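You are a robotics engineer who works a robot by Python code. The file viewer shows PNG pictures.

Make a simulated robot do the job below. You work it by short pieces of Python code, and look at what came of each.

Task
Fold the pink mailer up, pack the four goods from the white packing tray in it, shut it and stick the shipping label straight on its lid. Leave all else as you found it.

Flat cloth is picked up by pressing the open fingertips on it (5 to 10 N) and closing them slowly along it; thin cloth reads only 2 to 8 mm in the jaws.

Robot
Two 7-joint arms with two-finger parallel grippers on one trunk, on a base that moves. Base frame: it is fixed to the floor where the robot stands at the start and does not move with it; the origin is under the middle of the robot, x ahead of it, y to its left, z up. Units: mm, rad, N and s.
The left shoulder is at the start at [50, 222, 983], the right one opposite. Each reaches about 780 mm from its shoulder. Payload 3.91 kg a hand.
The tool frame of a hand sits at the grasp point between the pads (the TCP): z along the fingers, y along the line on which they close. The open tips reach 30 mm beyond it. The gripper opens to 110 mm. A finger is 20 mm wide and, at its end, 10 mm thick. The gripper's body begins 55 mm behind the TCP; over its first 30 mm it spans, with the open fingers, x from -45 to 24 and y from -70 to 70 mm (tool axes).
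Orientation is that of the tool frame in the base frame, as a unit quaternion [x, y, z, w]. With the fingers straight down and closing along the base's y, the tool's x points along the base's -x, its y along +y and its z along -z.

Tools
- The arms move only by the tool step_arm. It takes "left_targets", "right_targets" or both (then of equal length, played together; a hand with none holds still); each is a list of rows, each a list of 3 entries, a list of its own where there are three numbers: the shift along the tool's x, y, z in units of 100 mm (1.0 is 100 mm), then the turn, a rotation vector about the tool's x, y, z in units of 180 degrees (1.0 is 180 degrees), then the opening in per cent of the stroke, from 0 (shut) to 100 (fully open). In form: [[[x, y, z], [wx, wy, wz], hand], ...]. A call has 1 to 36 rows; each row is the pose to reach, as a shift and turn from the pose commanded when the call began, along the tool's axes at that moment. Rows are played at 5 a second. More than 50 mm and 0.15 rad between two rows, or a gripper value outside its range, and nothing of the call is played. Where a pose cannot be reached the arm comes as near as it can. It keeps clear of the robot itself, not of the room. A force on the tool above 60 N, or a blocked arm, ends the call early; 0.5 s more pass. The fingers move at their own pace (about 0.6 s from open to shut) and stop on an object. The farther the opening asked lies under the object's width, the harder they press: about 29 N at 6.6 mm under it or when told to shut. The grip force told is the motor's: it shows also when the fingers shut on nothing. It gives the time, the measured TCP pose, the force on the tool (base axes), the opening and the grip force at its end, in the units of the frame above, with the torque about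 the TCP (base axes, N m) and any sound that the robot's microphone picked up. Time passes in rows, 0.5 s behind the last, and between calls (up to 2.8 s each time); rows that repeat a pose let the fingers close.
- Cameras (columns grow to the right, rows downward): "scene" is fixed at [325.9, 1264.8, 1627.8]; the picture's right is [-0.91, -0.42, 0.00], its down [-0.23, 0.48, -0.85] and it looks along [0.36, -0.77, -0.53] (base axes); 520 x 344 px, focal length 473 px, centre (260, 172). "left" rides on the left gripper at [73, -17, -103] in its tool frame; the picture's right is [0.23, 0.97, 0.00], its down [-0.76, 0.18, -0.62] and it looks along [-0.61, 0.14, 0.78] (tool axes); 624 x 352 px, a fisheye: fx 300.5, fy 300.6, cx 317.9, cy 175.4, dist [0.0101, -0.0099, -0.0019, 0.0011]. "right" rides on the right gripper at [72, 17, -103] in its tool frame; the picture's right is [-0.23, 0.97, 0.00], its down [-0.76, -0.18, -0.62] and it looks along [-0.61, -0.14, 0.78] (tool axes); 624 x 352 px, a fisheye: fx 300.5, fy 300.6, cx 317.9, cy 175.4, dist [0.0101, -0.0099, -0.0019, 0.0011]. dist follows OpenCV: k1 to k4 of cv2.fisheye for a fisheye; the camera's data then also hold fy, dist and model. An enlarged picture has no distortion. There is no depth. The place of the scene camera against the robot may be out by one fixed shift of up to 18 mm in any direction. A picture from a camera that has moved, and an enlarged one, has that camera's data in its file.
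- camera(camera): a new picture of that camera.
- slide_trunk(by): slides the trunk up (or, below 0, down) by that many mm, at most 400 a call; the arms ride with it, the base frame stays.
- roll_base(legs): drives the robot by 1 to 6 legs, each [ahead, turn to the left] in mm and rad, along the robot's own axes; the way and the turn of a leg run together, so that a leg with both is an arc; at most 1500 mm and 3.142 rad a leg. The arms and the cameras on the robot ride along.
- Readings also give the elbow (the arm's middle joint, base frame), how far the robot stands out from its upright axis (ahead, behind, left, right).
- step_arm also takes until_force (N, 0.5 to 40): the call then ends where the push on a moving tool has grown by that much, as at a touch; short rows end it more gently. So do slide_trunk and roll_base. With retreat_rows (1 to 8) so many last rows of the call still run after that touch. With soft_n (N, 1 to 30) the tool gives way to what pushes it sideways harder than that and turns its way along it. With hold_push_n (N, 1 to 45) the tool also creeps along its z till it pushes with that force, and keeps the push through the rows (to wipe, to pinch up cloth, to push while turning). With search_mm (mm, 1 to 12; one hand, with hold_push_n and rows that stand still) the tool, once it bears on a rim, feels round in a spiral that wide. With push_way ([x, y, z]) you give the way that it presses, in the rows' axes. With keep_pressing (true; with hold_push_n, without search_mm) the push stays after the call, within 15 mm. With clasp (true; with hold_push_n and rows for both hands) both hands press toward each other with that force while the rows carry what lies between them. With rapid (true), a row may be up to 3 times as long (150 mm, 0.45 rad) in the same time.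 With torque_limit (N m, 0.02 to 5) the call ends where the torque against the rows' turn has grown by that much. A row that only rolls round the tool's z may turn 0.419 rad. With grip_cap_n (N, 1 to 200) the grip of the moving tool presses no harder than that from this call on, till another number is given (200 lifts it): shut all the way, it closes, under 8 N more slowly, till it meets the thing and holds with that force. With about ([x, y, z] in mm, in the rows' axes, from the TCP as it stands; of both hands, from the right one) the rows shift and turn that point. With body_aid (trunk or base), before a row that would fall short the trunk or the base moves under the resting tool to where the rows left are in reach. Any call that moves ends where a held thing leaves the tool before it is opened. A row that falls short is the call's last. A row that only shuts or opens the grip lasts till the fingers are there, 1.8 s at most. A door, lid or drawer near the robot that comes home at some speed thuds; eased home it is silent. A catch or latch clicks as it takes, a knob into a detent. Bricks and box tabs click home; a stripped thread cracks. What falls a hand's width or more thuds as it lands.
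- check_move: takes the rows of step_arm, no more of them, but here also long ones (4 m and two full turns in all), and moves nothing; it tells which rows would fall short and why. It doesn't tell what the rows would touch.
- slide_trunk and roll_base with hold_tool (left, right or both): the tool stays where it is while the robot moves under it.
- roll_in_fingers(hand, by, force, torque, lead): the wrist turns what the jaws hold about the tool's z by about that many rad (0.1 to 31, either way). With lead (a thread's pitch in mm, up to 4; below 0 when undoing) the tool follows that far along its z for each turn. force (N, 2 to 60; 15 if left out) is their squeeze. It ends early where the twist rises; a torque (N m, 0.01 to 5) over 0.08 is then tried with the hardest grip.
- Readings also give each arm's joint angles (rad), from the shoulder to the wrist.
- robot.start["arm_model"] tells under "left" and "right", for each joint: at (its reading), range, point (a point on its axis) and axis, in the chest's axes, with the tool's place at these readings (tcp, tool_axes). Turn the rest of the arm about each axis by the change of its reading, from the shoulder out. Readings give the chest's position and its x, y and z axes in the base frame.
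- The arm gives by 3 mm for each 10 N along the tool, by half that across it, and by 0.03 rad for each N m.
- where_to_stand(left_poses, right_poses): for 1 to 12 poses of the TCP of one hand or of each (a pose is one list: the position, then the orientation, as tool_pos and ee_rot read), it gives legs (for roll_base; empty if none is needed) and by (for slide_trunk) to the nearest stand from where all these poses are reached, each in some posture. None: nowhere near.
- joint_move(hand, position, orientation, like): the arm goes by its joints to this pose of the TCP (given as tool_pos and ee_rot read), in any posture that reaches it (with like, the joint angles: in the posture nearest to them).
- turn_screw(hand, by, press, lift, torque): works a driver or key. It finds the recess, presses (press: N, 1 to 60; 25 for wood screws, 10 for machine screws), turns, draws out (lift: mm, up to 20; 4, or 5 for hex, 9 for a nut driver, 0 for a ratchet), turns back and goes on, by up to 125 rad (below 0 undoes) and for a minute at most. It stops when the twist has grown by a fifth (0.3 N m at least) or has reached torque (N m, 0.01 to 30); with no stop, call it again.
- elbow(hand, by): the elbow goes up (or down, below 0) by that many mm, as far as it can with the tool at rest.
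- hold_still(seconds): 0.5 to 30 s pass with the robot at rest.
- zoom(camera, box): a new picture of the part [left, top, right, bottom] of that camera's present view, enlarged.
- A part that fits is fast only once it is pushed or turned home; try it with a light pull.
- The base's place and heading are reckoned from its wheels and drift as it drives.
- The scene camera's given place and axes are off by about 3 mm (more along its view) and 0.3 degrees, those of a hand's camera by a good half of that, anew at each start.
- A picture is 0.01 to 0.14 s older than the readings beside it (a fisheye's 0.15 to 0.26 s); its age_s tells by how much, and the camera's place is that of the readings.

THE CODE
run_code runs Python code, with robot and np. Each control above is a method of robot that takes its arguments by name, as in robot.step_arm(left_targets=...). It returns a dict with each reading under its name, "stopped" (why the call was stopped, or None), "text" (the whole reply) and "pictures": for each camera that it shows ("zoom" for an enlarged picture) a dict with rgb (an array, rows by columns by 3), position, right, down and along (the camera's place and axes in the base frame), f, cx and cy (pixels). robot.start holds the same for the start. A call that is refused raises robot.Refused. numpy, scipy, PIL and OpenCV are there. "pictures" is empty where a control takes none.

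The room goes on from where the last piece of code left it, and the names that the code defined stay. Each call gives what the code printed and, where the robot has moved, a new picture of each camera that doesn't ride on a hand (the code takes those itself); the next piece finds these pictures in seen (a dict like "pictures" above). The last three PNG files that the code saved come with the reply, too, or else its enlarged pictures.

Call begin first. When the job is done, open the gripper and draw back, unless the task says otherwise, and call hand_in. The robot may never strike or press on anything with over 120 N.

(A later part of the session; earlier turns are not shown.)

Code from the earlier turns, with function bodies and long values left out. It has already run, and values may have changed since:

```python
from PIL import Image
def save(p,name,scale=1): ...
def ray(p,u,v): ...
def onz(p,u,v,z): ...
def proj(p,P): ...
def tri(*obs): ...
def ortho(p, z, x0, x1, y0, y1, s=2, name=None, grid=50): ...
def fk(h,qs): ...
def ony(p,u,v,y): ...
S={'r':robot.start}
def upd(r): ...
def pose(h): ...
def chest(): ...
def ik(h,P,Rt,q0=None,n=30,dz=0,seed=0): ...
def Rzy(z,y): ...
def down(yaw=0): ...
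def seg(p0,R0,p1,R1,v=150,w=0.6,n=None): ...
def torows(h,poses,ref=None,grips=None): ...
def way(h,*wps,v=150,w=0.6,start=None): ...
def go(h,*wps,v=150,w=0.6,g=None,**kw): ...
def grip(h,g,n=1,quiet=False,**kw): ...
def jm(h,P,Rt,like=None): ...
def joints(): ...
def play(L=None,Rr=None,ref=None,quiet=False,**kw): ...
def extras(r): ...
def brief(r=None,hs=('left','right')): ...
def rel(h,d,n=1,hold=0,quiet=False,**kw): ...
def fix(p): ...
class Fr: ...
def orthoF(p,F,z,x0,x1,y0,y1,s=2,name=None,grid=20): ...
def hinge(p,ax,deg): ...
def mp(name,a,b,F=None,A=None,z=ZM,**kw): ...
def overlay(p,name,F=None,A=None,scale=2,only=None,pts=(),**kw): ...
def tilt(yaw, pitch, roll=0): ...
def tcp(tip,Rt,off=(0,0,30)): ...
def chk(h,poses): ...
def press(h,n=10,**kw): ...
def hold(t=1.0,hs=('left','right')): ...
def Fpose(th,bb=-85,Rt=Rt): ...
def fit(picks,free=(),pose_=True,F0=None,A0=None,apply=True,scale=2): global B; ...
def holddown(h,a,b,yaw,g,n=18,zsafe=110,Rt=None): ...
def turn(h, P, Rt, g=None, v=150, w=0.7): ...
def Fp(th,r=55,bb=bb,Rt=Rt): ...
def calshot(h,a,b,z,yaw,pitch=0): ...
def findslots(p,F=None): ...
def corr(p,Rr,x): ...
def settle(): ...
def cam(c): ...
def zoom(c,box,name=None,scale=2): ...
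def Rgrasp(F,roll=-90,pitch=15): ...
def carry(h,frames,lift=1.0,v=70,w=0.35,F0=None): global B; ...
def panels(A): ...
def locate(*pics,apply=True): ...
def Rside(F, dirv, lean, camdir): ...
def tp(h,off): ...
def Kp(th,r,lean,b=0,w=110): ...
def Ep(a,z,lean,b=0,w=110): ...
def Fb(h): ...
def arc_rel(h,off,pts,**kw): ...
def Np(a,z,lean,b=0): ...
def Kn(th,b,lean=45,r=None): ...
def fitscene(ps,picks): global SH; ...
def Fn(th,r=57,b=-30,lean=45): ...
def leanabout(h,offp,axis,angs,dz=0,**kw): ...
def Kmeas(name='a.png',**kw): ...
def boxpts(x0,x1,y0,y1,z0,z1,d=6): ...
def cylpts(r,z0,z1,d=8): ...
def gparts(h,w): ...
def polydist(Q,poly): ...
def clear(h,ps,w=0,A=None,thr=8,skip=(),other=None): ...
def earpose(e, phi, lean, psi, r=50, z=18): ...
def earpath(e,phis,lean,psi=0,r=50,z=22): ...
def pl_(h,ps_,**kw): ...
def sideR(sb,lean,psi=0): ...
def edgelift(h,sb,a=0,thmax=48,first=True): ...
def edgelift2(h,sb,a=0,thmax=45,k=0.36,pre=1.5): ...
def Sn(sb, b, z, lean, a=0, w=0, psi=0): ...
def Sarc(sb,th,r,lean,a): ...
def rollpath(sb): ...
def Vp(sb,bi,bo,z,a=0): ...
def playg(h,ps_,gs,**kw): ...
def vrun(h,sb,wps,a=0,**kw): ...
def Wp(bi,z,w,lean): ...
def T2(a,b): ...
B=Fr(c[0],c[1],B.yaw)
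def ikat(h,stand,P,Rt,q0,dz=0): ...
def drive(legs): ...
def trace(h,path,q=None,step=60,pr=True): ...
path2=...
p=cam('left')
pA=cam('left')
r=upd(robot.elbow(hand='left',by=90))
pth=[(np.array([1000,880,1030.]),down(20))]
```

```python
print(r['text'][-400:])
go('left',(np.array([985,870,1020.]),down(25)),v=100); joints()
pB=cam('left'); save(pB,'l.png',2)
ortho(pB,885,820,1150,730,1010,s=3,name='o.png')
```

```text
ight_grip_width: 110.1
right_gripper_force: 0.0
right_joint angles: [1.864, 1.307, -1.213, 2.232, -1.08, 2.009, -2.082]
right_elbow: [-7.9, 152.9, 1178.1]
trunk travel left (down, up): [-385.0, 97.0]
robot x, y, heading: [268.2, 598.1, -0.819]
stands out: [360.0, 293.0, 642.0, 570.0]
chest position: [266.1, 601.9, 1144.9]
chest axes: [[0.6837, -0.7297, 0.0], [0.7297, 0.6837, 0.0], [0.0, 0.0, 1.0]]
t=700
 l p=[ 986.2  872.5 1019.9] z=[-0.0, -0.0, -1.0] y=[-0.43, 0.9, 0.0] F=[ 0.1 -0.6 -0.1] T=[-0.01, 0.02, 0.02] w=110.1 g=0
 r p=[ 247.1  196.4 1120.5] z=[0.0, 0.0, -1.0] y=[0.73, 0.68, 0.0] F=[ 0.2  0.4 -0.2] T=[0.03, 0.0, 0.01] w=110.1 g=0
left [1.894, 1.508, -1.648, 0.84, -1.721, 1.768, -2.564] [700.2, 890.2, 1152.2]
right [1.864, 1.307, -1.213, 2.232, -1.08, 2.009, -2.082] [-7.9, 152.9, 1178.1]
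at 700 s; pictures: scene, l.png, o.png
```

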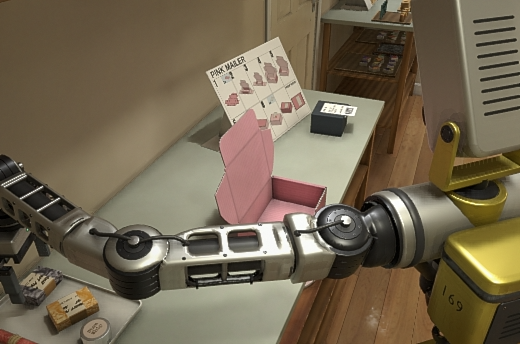

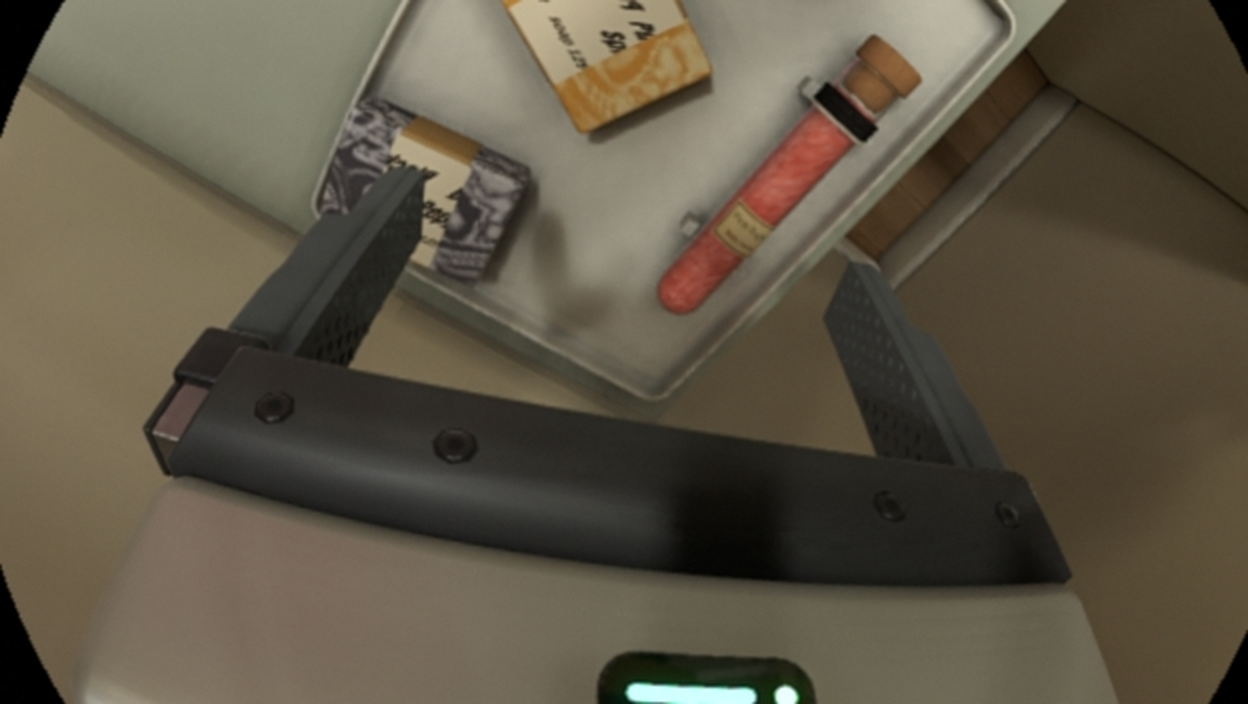

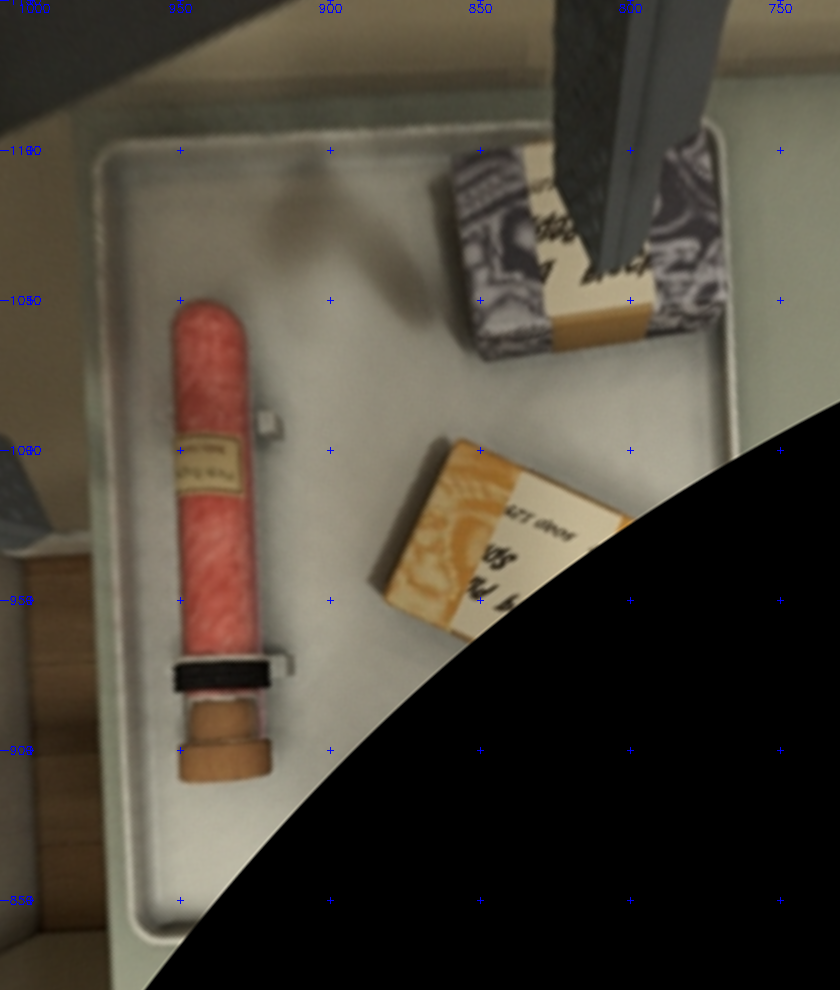

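```python
pz=zoom('left',[310,5,480,175],'z.png')
a=ortho(pA,876,860,1090,890,1000,s=4,grid=25); b=ortho(pB,876,860,1090,890,1000,s=4,grid=25); c=ortho(pz,876,860,1090,890,1000,s=4,grid=25)
Image.fromarray(np.hstack([a,b,c])).save('o.png')
print(pA['position'],pB['position'])
```

```text
[ 860.3  734.7 1131.7] [ 929.3  827.1 1126.3]
at 700 s; pictures: z.png, o.png
```

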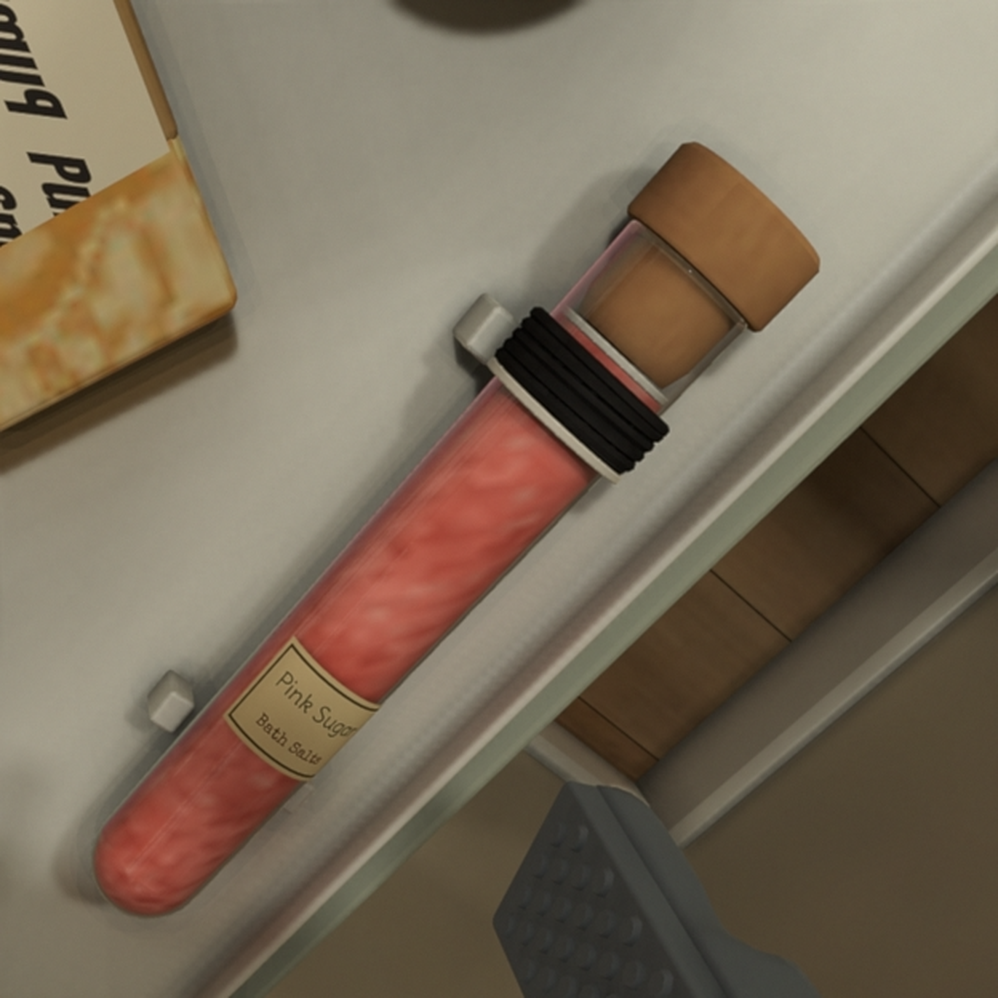

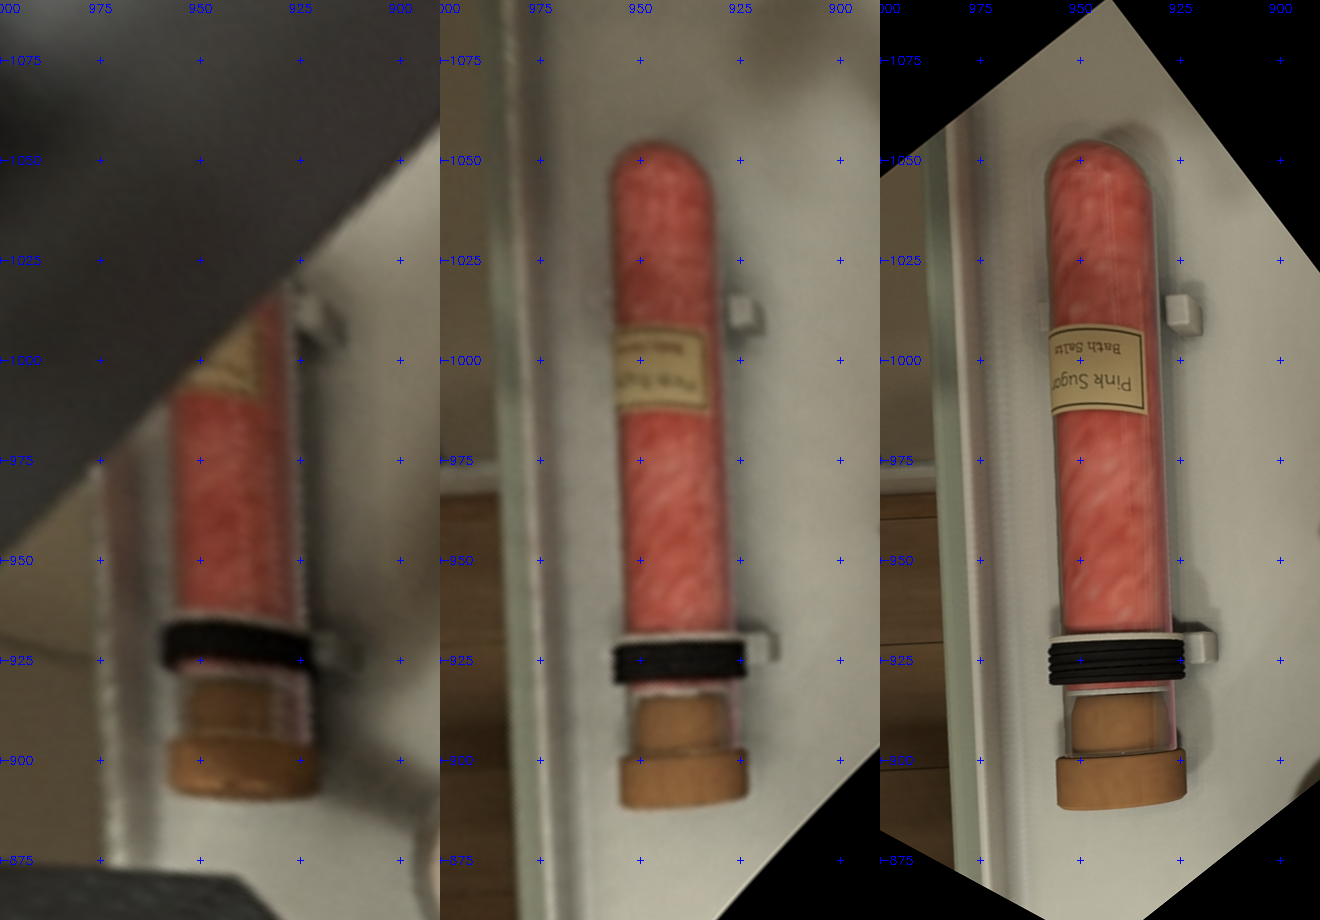

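```python
so=np.array([959.5,830.3]); 
pth=[(np.r_[so,960.],down(65))]
chk('left',pth+[(np.r_[so,898.],down(65))])
go('left',*pth,v=100,g=70); joints()
go('left',pth[0],v=50,quiet=True)
p=cam('left'); save(p,'l.png',2)
ortho(p,885,880,1060,750,910,s=4,name='o.png',grid=25); brief(None,('left',)) if False else print(pose('left')[0])
```

```text
every row is in reach
t=702
 l p=[960.3 831.7 957.5] z=[0.0, 0.0, -1.0] y=[-0.91, 0.42, -0.0] F=[-0.5 -0.8  0. ] T=[-0.02, 0.02, -0.02] w=77.1 g=0
 r p=[ 247.2  196.4 1120.5] z=[0.0, 0.0, -1.0] y=[0.73, 0.68, 0.0] F=[-0.4  0.5  0.3] T=[0.03, -0.01, 0.01] w=110.1 g=0
left [1.737, 1.621, -1.716, 1.175, -1.592, 1.587, -1.635] [683.9, 916.3, 1143.6]
right [1.864, 1.307, -1.213, 2.232, -1.08, 2.009, -2.082] [-7.9, 152.9, 1178.1]
[958.8 829.6 961.3]
at 703 s; pictures: scene, l.png, o.png
```

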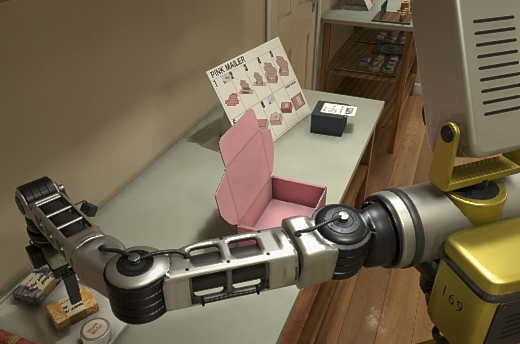

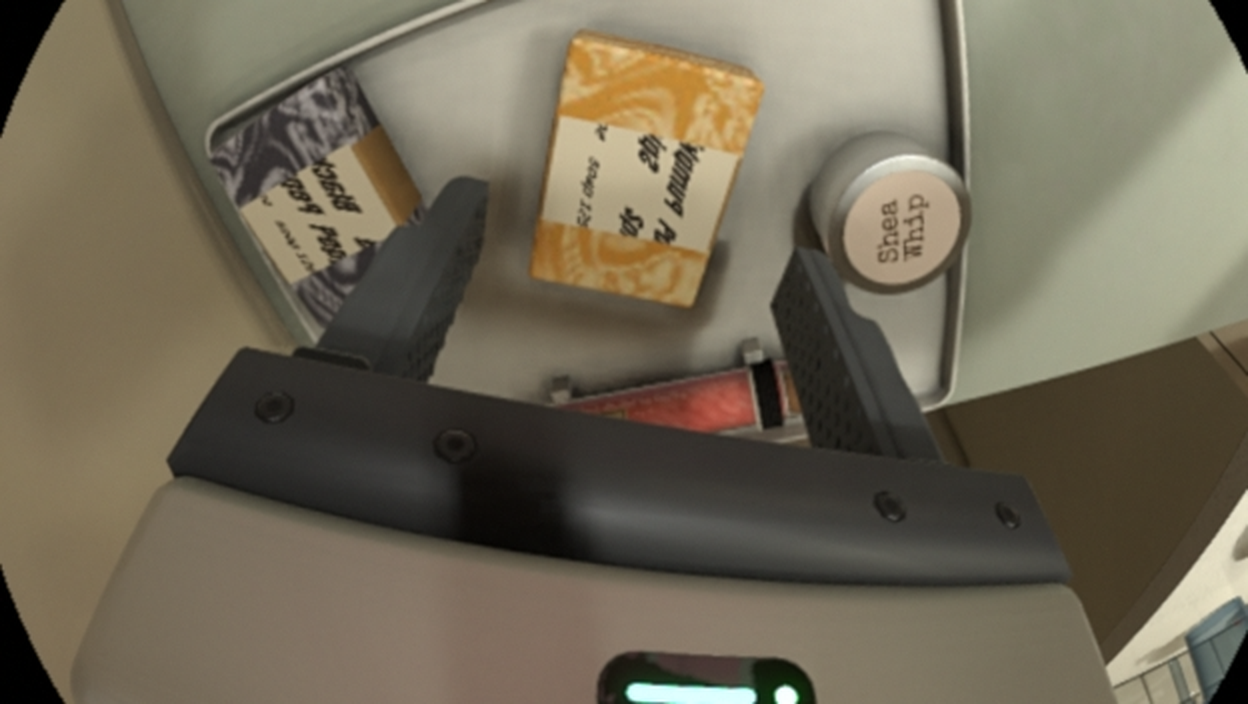

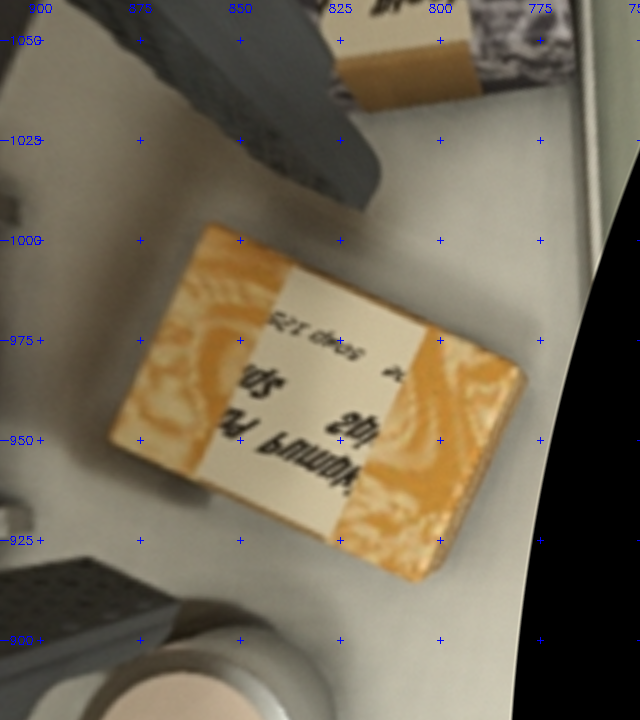

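```python
pC=p
go('left',(np.r_[so,920.],down(65)),v=80,quiet=True)
r=go('left',(np.r_[so,898.],down(65)),v=25,until_force=4)
if not r['stopped']:
    grip('left',0,n=2,grip_cap_n=20)
    F0=np.array(hold(0.6)['left_contact_force']) if False else None
    rel('left',[0,0,12],n=2); rel('left',[0,0,90],n=4,hold=3)
p=cam('left'); save(p,'l.png',2)
Image.fromarray(np.hstack([ortho(q_,895,830,920,820,910,s=4,grid=25) for q_ in (pA,pC)])).save('o.png')
```

```text
t=705
 l p=[959.3 831.4 896.8] z=[0.0, 0.01, -1.0] y=[-0.91, 0.43, 0.0] F=[-0.9 -0.2 -0.5] T=[0.01, -0.03, 0.0] w=77.1 g=0
 r p=[ 247.2  196.5 1120.5] z=[0.0, 0.0, -1.0] y=[0.73, 0.68, 0.0] F=[ 0.2 -1.  -0.3] T=[-0.01, -0.03, 0.01] w=110.1 g=0
t=706
 l p=[959.4 831.4 896.8] z=[0.0, 0.01, -1.0] y=[-0.91, 0.43, 0.0] F=[-0.3  0.4  1.4] T=[-0.03, -0.02, 0.02] w=59.4 g=18
 r p=[ 247.2  196.4 1120.5] z=[0.0, 0.0, -1.0] y=[0.73, 0.68, 0.0] F=[ 0.3 -0.1  0.3] T=[-0.02, 0.01, -0.02] w=110.1 g=0
t=707
 l p=[959.4 832.1 908.9] z=[0.0, 0.01, -1.0] y=[-0.91, 0.43, 0.0] F=[ 1.3  0.1 -0.9] T=[-0.01, 0.02, -0.01] w=59.6 g=18
t=709
 l p=[ 959.6  832.6 1001.1] z=[0.0, 0.0, -1.0] y=[-0.91, 0.43, -0.0] F=[ 1.1  0.6 -0.4] T=[-0.03, 0.02, 0.05] w=59.6 g=18
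at 709 s; pictures: scene, l.png, o.png
```

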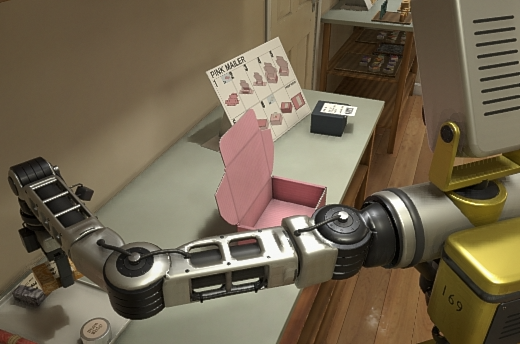

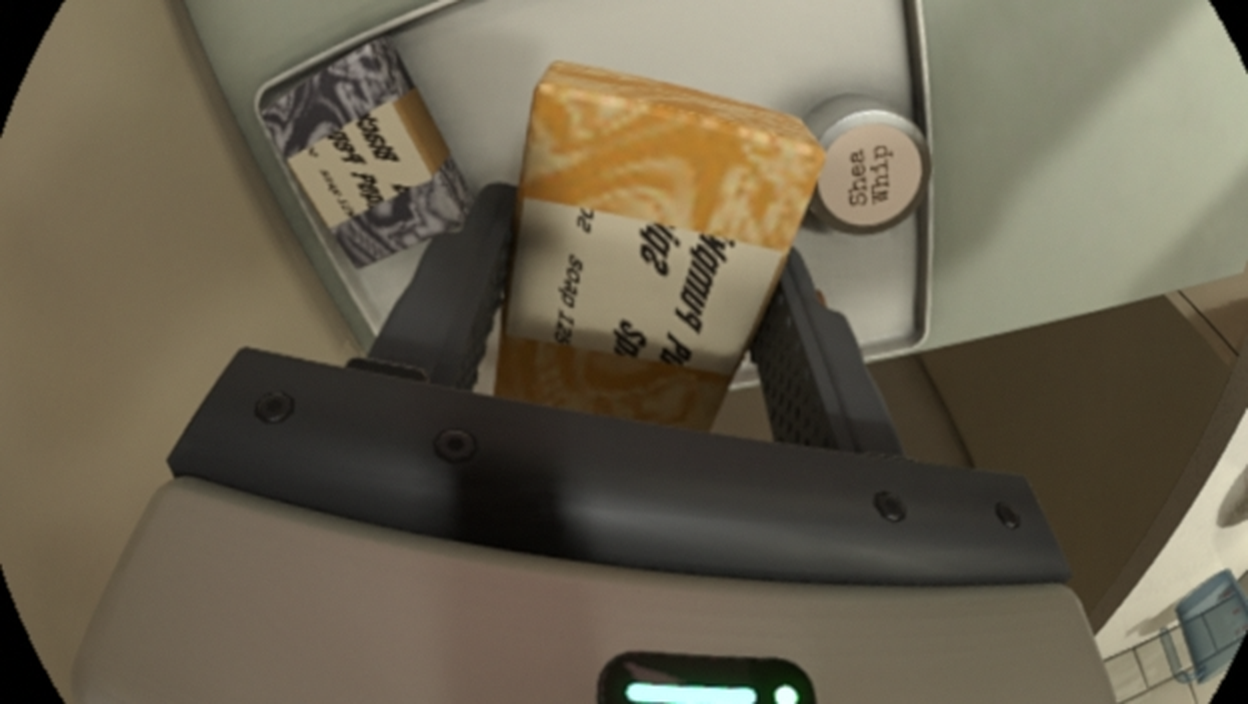

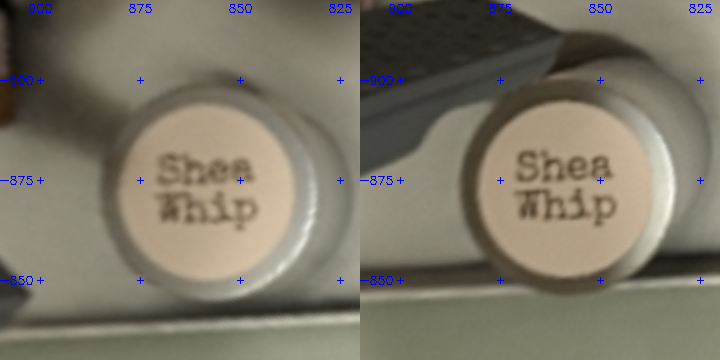

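```python
def tobox(yaw0,yaw1,a,b,z=1015.):
    ys=np.linspace(yaw0,yaw1,5)
    return [(np.array([850,765,1015.]),down(ys[1])),(np.array([715,685,1015.]),down(ys[2])),(np.array([655,570,1020.]),down(ys[3])),(np.r_[B(a,b,0)[:2],z],down(ys[4]))]
pth=tobox(65,B.yaw,-10,-58)
for w_ in way('left',*pth): 
    c=clear('left',w_,60,thr=20)
    if c: print(w_[0].round(),c)
chk('left',pth+[(B(-10,-58,36),down(B.yaw))])
print(clear('left',(B(-10,-58,36),down(B.yaw)),66,thr=8))
```

```text
every row is in reach
{'f1/table': 7, 'f1/B': 4, 'f2/table': 7, 'f2/B': 4, 'f2/FR': 4, 'f2/KR': 6, 'f2/SR': 8, 'f2/IR': 2}
at 709 s; pictures: scene
```

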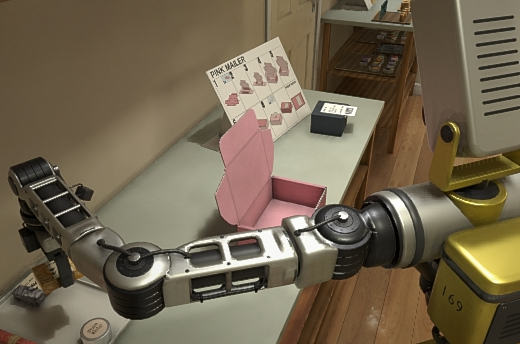

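```python
pth=tobox(65,B.yaw,-10,-56)
go('left',*pth,v=130); joints()
go('left',pth[-1],v=50,quiet=True)
p=cam('left'); overlay(p,'ov.png'); print(tp('left',[0,0,0]))
```

```text
t=715
 l p=[ 672.2  336.1 1014. ] z=[0.01, -0.01, -1.0] y=[-0.06, 1.0, -0.01] F=[-0.1  0.  -0.4] T=[0.04, 0.01, -0.04] w=59.6 g=17
 r p=[ 247.2  196.6 1120.6] z=[0.0, 0.0, -1.0] y=[0.73, 0.68, 0.0] F=[0.4 0.7 0.4] T=[0.0, -0.01, -0.01] w=110.1 g=0
left [1.733, 0.538, -1.6, 1.599, -1.438, 1.616, -1.197] [739.6, 616.6, 1187.2]
right [1.866, 1.306, -1.211, 2.231, -1.079, 2.011, -2.082] [-7.1, 156.8, 1178.7]
[ -9.5 -54.8 154.1]
at 716 s; pictures: scene, ov.png
```

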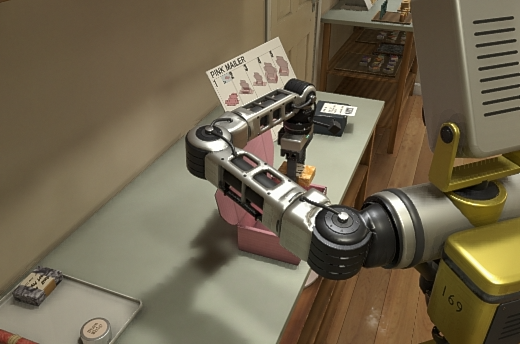

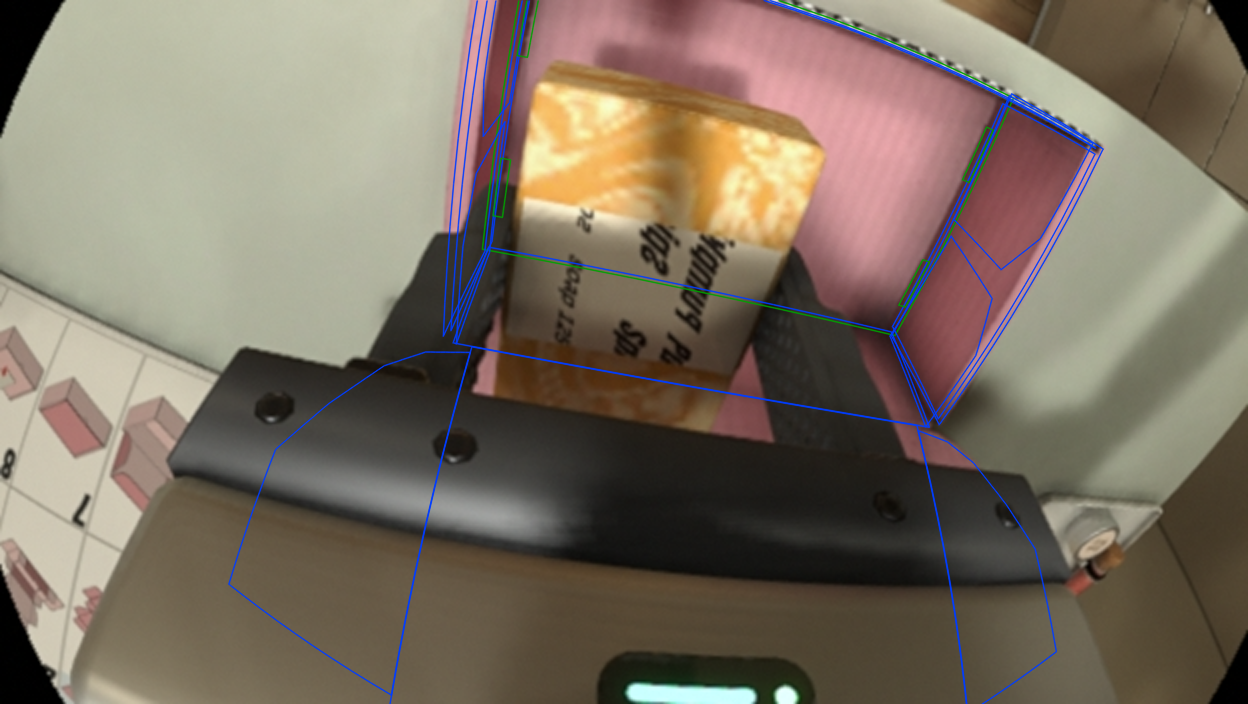

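```python
Rb=down(B.yaw)
r=go('left',(B(-10,-56,110),Rb),v=80,quiet=True); joints()
r=go('left',(B(-10,-56,48),Rb),v=25,until_force=4); joints(); print(tp('left',[0,0,0]))
if not r['stopped']:
    r=go('left',(B(-10,-56,32),Rb),v=10,until_force=3); print(tp('left',[0,0,0]),Fb('left'))
p=cam('left'); overlay(p,'ov.png')
```

```text
left [1.66, 0.548, -1.635, 1.63, -1.497, 1.552, -1.192] [745.1, 615.8, 1166.8]
right [1.866, 1.306, -1.211, 2.231, -1.079, 2.011, -2.082] [-2.3, 153.7, 1182.5]
t=720
 l p=[671.2 341.  910.5] z=[-0.01, -0.0, -1.0] y=[-0.06, 1.0, 0.0] F=[ 0.2 -0.4 -0.5] T=[0.0, 0.01, -0.02] w=59.6 g=17
 r p=[ 247.2  196.4 1120.5] z=[0.0, 0.0, -1.0] y=[0.73, 0.68, 0.0] F=[ 0.8 -0.2  0.8] T=[0.01, 0.04, 0.04] w=110.1 g=0
left [1.552, 0.548, -1.686, 1.621, -1.588, 1.443, -1.187] [743.8, 617.4, 1136.5]
right [1.866, 1.306, -1.211, 2.231, -1.079, 2.011, -2.082] [-2.3, 153.7, 1182.5]
[ -9.3 -55.1  50. ]
  >> ["stopped in row 9 (left hand): the force on the tool changed by as much as was asked; the commanded pose now lies on the row's line, as far along as the tool got"]
t=722
 l p=[671.2 340.9 895.7] z=[0.0, 0.0, -1.0] y=[-0.06, 1.0, 0.0] F=[-0.7  0.8  0.4] T=[-0.03, -0.04, -0.02] w=59.6 g=17
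 r p=[ 247.1  196.4 1120.5] z=[0.0, 0.0, -1.0] y=[0.73, 0.68, 0.0] F=[-0.8  0.5  0.5] T=[0.0, -0.01, -0.04] w=110.1 g=0
[ -9.3 -55.2  35.2] [-0.7  0.8  0.4]
at 723 s; pictures: scene, ov.png
```

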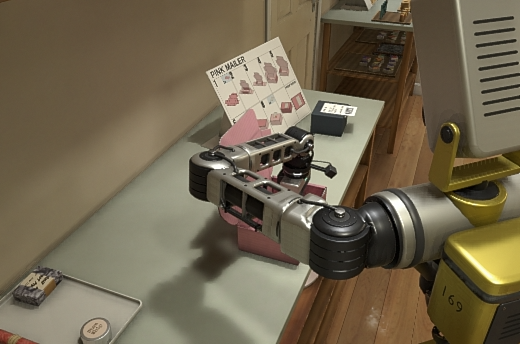

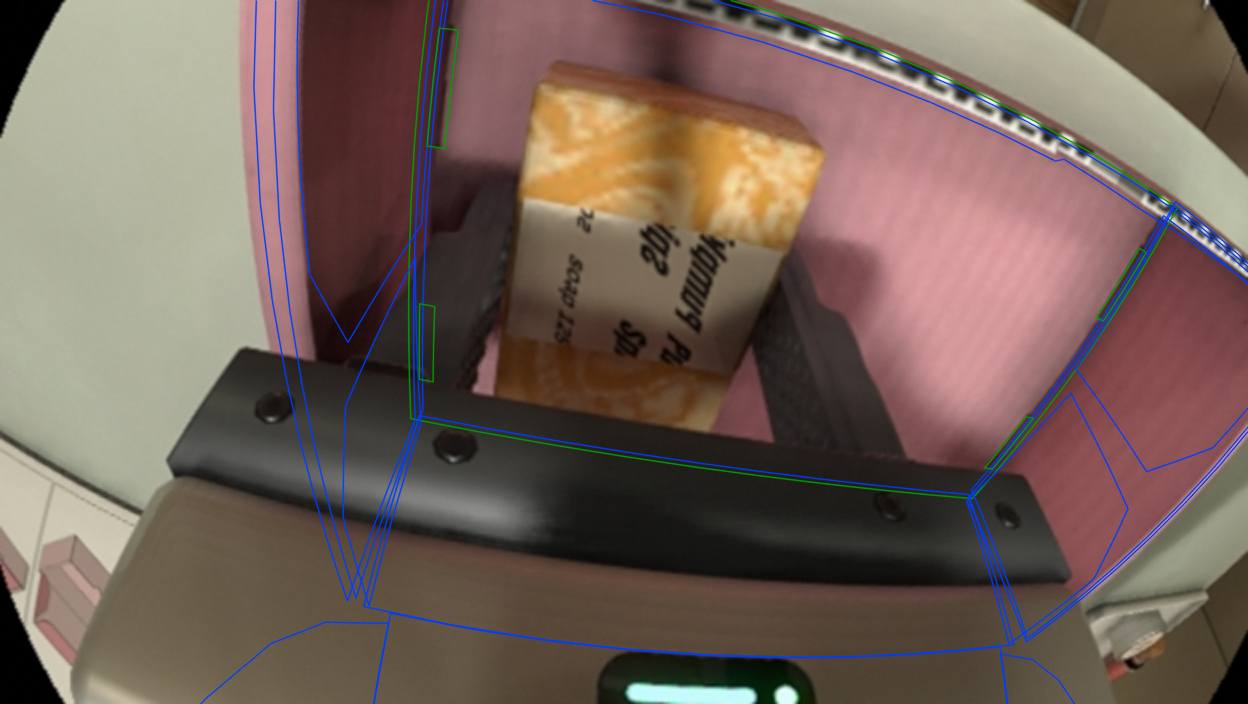

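```python
grip('left',60,n=2,quiet=True)
r=go('left',(B(-10,-55,80),Rb),v=50,quiet=True); print(Fb('left'),S['r']['left_grip_width'])
go('left',(B(-10,-55,155),Rb),v=120,quiet=True)
p=cam('left'); overlay(p,'ov.png')
def totray(yaw0,yaw1):
    ys=np.linspace(yaw0,yaw1,4)
    return [(np.array([655,570,1020.]),down(ys[1])),(np.array([715,685,1015.]),down(ys[2])),(np.array([850,765,1015.]),down(ys[3]))]
pth=totray(B.yaw,15)+[(np.array([1010,812,985.]),tilt(10,12))]
chk('left',pth); trace('left',pth)
print(np.round(mp('WL',261,166)))
a=ortho(pC,885,1020,1140,750,880,s=4,grid=25); b=ortho(pB,885,1020,1140,750,880,s=4,grid=25)
Image.fromarray(np.hstack([a,b])).save('o.png')
```

```text
[ 0.1 -0.2 -0.3] 65.2
every row is in reach
[ 655.  570. 1020.] margin 0.11 err 0.0 [ 1.9  1.3 -1.6  2.4 -1.3  1.7 -1.1] [ 730.  846. 1172.]
[ 715.  685. 1015.] margin 0.16 err 0.0 [ 0.7  2.1 -0.7  2.4 -1.2  1.4 -1.7] [ 612.  949. 1256.]
[ 850.  765. 1015.] margin 0.53 err 0.0 [ 0.6  2.  -0.7  1.8 -1.2  1.4 -2.1] [ 626.  940. 1255.]
[1010.  812.  985.] margin 0.43 err 0.0 [-0.2  1.8 -0.1  1.1 -1.4  1.2 -2.6] [ 697.  890. 1207.]
[ 771.  568. 1046.]
at 727 s; pictures: scene, ov.png, o.png
```

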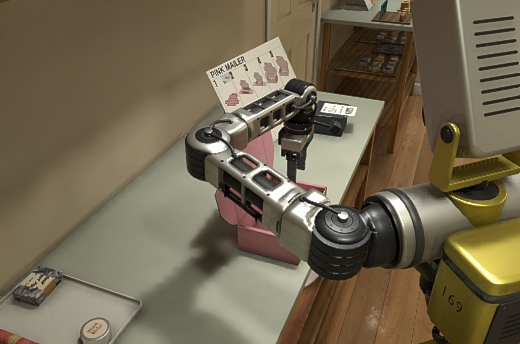

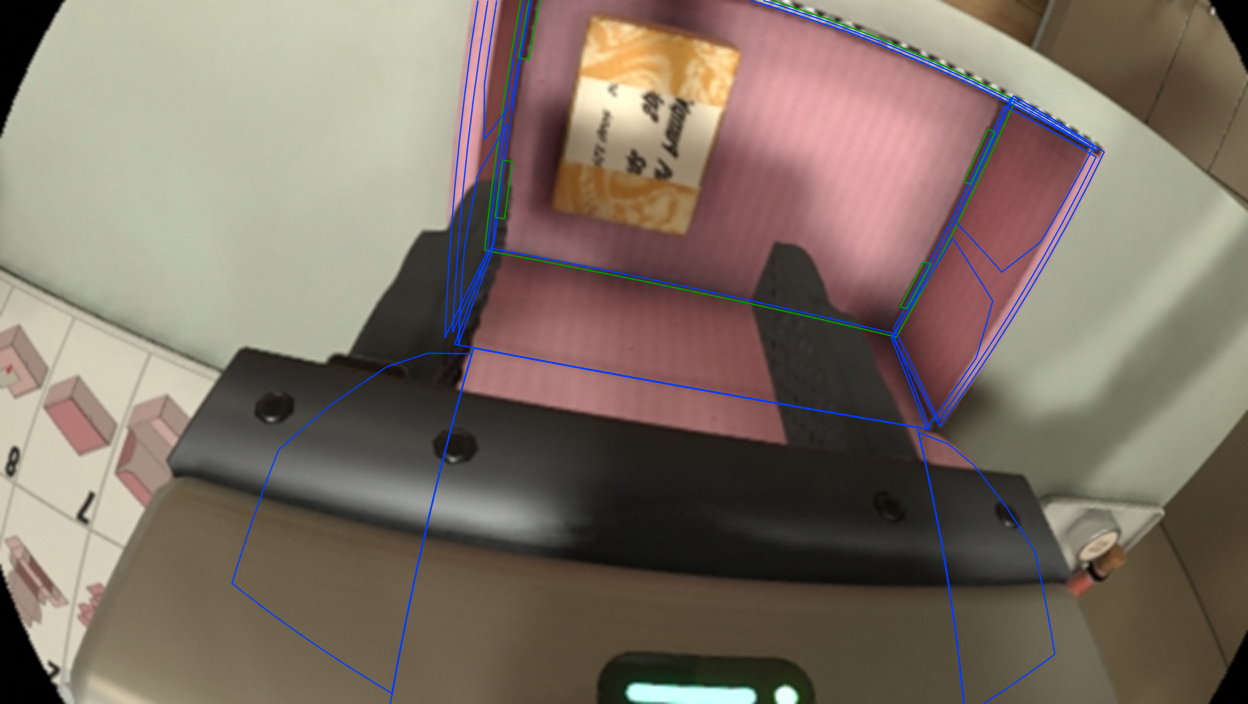

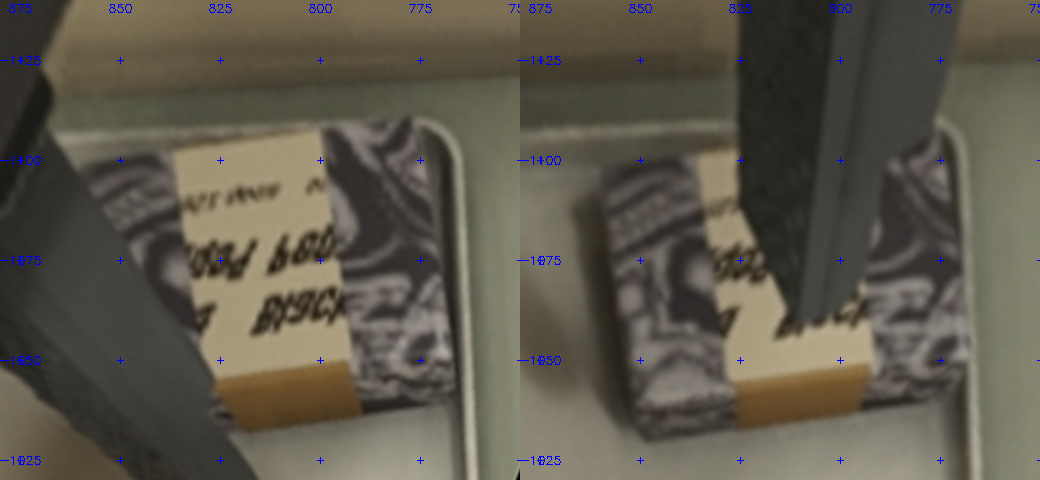

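```python
ds=np.array([1074.5,813.5]); Rd=tilt(9,15)
Pg=tcp(np.r_[ds,879.],Rd); print(Pg)
pth=totray(B.yaw,12)+[(Pg+[-10,0,70],Rd)]
chk('left',pth+[(Pg,Rd)])
go('left',*pth,v=150,g=89); joints()
go('left',(Pg+[0,0,40],Rd),v=50,quiet=True)
pD=cam('left'); save(pD,'l.png',2)
Image.fromarray(np.hstack([ortho(q_,887,1020,1140,750,880,s=4,grid=25) for q_ in (pD,pC)])).save('o.png'); print(pose('left')[0])
```

```text
[1066.8  812.3  908. ]
every row is in reach
t=733
 l p=[1055.6  811.7  978. ] z=[0.25, 0.05, -0.97] y=[-0.15, 0.99, 0.01] F=[ 0.1 -0.5  0.2] T=[-0.01, -0.02, -0.01] w=97.9 g=0
 r p=[ 247.2  196.4 1120.5] z=[0.0, 0.0, -1.0] y=[0.73, 0.68, 0.0] F=[-0.1 -0.2 -0.3] T=[0.03, -0.03, 0.0] w=110.1 g=0
left [1.564, 1.379, -1.478, 0.824, -1.738, 1.4, -2.723] [722.7, 857.1, 1143.3]
right [1.866, 1.306, -1.211, 2.231, -1.079, 2.011, -2.082] [-7.8, 154.0, 1178.7]
[1071.   812.7  947.1]
at 734 s; pictures: scene, l.png, o.png
```

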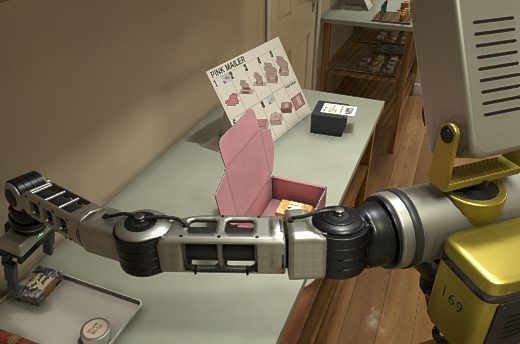

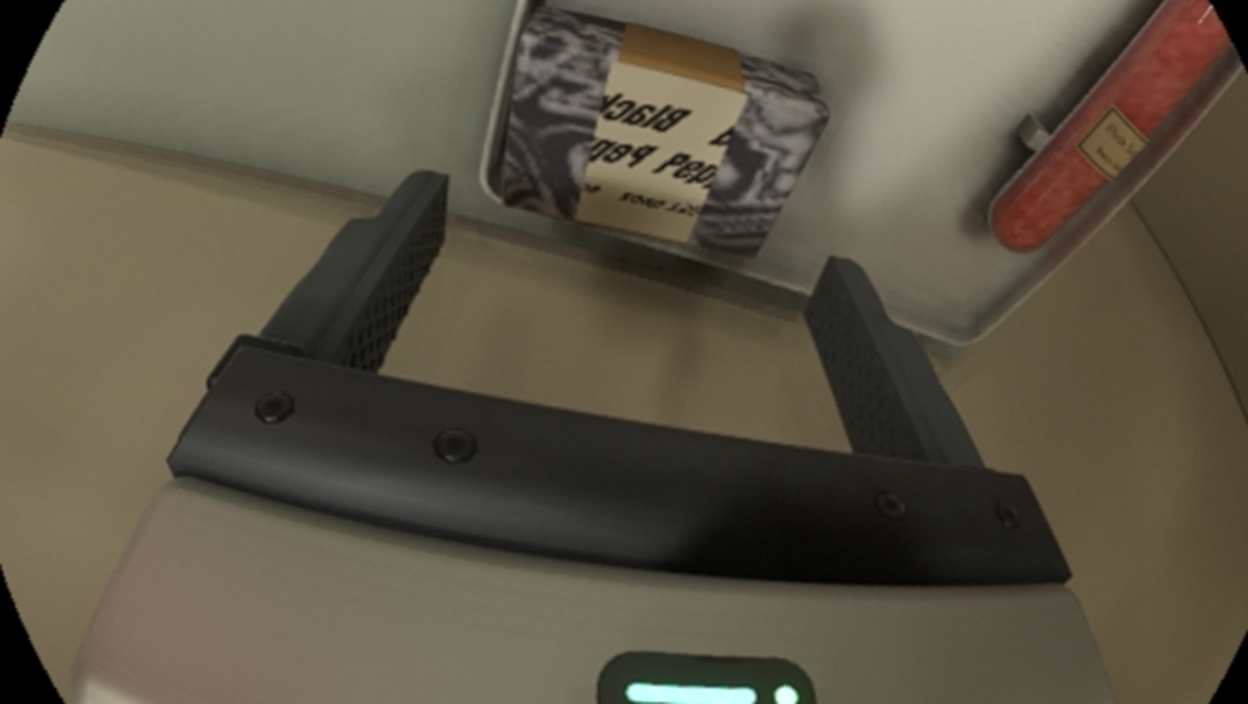

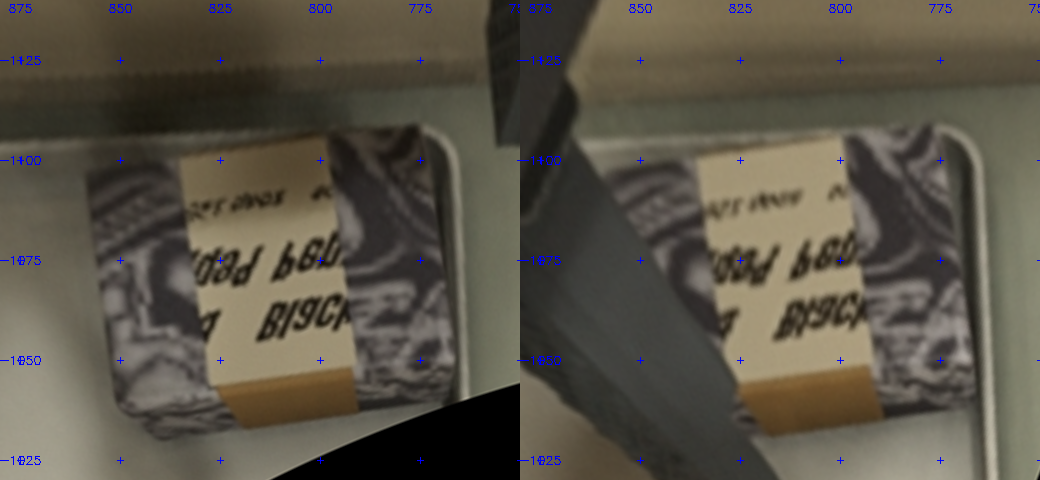

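```python
ds=np.array([1074.,813.3]); Pg=tcp(np.r_[ds,879.],Rd)
go('left',(Pg+[0,0,15],Rd),v=50,quiet=True)
r=go('left',(Pg,Rd),v=12,until_force=3); 
if not r['stopped']:
    grip('left',0,n=2)
    rel('left',[0,0,8],n=2)
    p=cam('left'); save(p,'l.png',2)
```

```text
t=737
 l p=[1066.8  811.1  907.9] z=[0.27, 0.04, -0.96] y=[-0.15, 0.99, 0.0] F=[-0.1  0.3  0.1] T=[0.04, 0.0, -0.01] w=97.9 g=0
 r p=[ 247.2  196.4 1120.5] z=[0.0, 0.0, -1.0] y=[0.73, 0.68, 0.0] F=[-0.2  0.8 -0.3] T=[-0.02, 0.0, -0.01] w=110.1 g=0
t=738
 l p=[1066.4  810.6  907.9] z=[0.26, 0.04, -0.96] y=[-0.16, 0.99, 0.0] F=[-1.5  1.   0.3] T=[0.06, 0.0, -0.03] w=84.5 g=20
 r p=[ 247.1  196.4 1120.5] z=[0.0, 0.0, -1.0] y=[0.73, 0.68, 0.0] F=[ 0.1 -0.2 -0.9] T=[-0.04, 0.02, 0.0] w=110.1 g=0
t=739
 l p=[1065.9  811.5  915.1] z=[0.26, 0.05, -0.96] y=[-0.16, 0.99, 0.0] F=[-0.1  0.1  0.1] T=[0.0, 0.02, 0.0] w=84.5 g=19
at 739 s; pictures: scene, l.png
```

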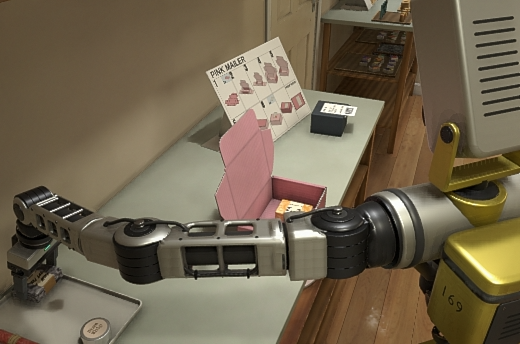

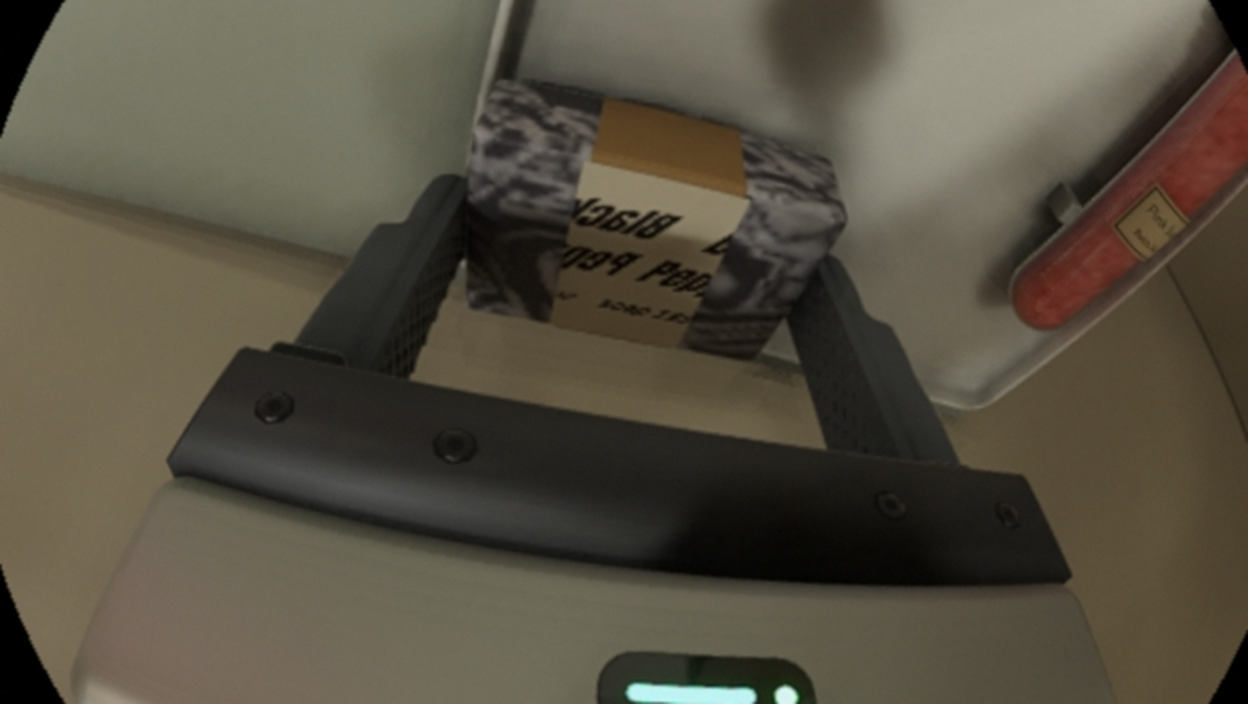

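```python
d2=np.array([985,838.]); Rd2=tilt(35,15)
go('left',(tcp(np.r_[d2,887.],Rd2),Rd2),v=70,w=0.4,quiet=True)
r=go('left',(tcp(np.r_[d2,876.],Rd2),Rd2),v=10,until_force=3)
p_,R_=pose('left'); tip=p_+R_.apply([0,0,30]); print(tip)
grip('left',88,n=2,quiet=True)
go('left',(np.r_[tip[:2],915.],down(35)),v=40,w=0.4,quiet=True)
p=cam('left'); ortho(p,887,920,1050,770,910,s=4,grid=25,name='o.png'); print(pose('left')[0])
```

```text
>> ["stopped in row 7 (left hand): the force on the tool changed by as much as was asked; the commanded pose now lies on the row's line, as far along as the tool got"]
t=743
 l p=[979.7 833.6 907.6] z=[0.22, 0.15, -0.96] y=[-0.58, 0.82, -0.0] F=[-0.3 -0.4 -0.6] T=[0.04, 0.0, -0.02] w=84.5 g=19
 r p=[ 247.1  196.4 1120.4] z=[0.0, 0.0, -1.0] y=[0.73, 0.68, 0.0] F=[-0.6 -0.3 -0.8] T=[0.0, -0.03, 0.03] w=110.1 g=0
[986.2 838.1 878.7]
[986.2 838.8 915.3]
at 746 s; pictures: scene, o.png
```

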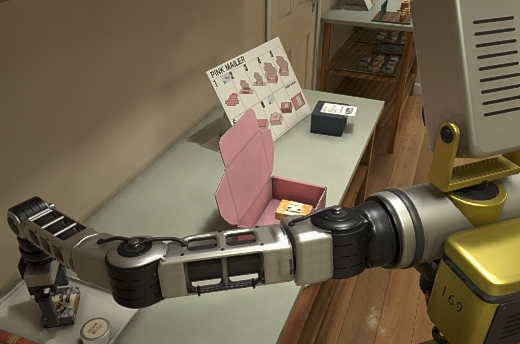

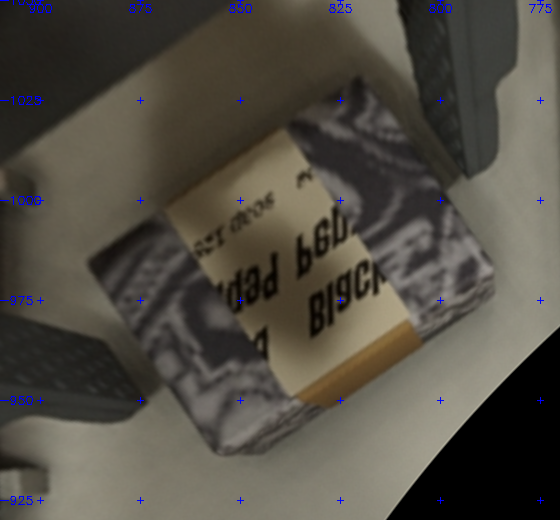

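```python
d3=np.array([984.5,837.8])
r=go('left',(np.r_[d3,898.],down(35)),v=20,until_force=4,quiet=True); print(pose('left')[0])
grip('left',0,n=2)
rel('left',[0,0,12],n=2,quiet=True); rel('left',[-10,-5,90],n=4)
pth=tobox(35,B.yaw+90,-10,63)
for w_ in way('left',*pth): 
    c=clear('left',w_,85,thr=15)
    if c: print(w_[0].round(),c)
chk('left',pth+[(B(-10,63,36),down(B.yaw+90))])
print(clear('left',(B(-10,63,36),down(B.yaw+90)),90,thr=8))
```

```text
[984.8 837.8 896.6]
t=748
 l p=[984.6 838.2 896.7] z=[-0.0, -0.0, -1.0] y=[-0.58, 0.82, 0.0] F=[0.2 0.  0.6] T=[-0.03, -0.05, 0.01] w=84.8 g=20
 r p=[ 247.2  196.4 1120.5] z=[0.0, 0.0, -1.0] y=[0.73, 0.68, 0.0] F=[-1.1 -0.1 -0.1] T=[0.06, 0.0, 0.0] w=110.1 g=0
t=750
 l p=[ 975.6  833.6 1000.4] z=[-0.0, -0.0, -1.0] y=[-0.58, 0.82, 0.0] F=[ 0.5 -0.1 -0.9] T=[-0.01, 0.01, 0.0] w=84.8 g=20
every row is in reach
{'f1/table': 7, 'f1/B': 4, 'f1/F': 2, 'f2/table': 7, 'f2/B': 4}
at 750 s; pictures: scene
```

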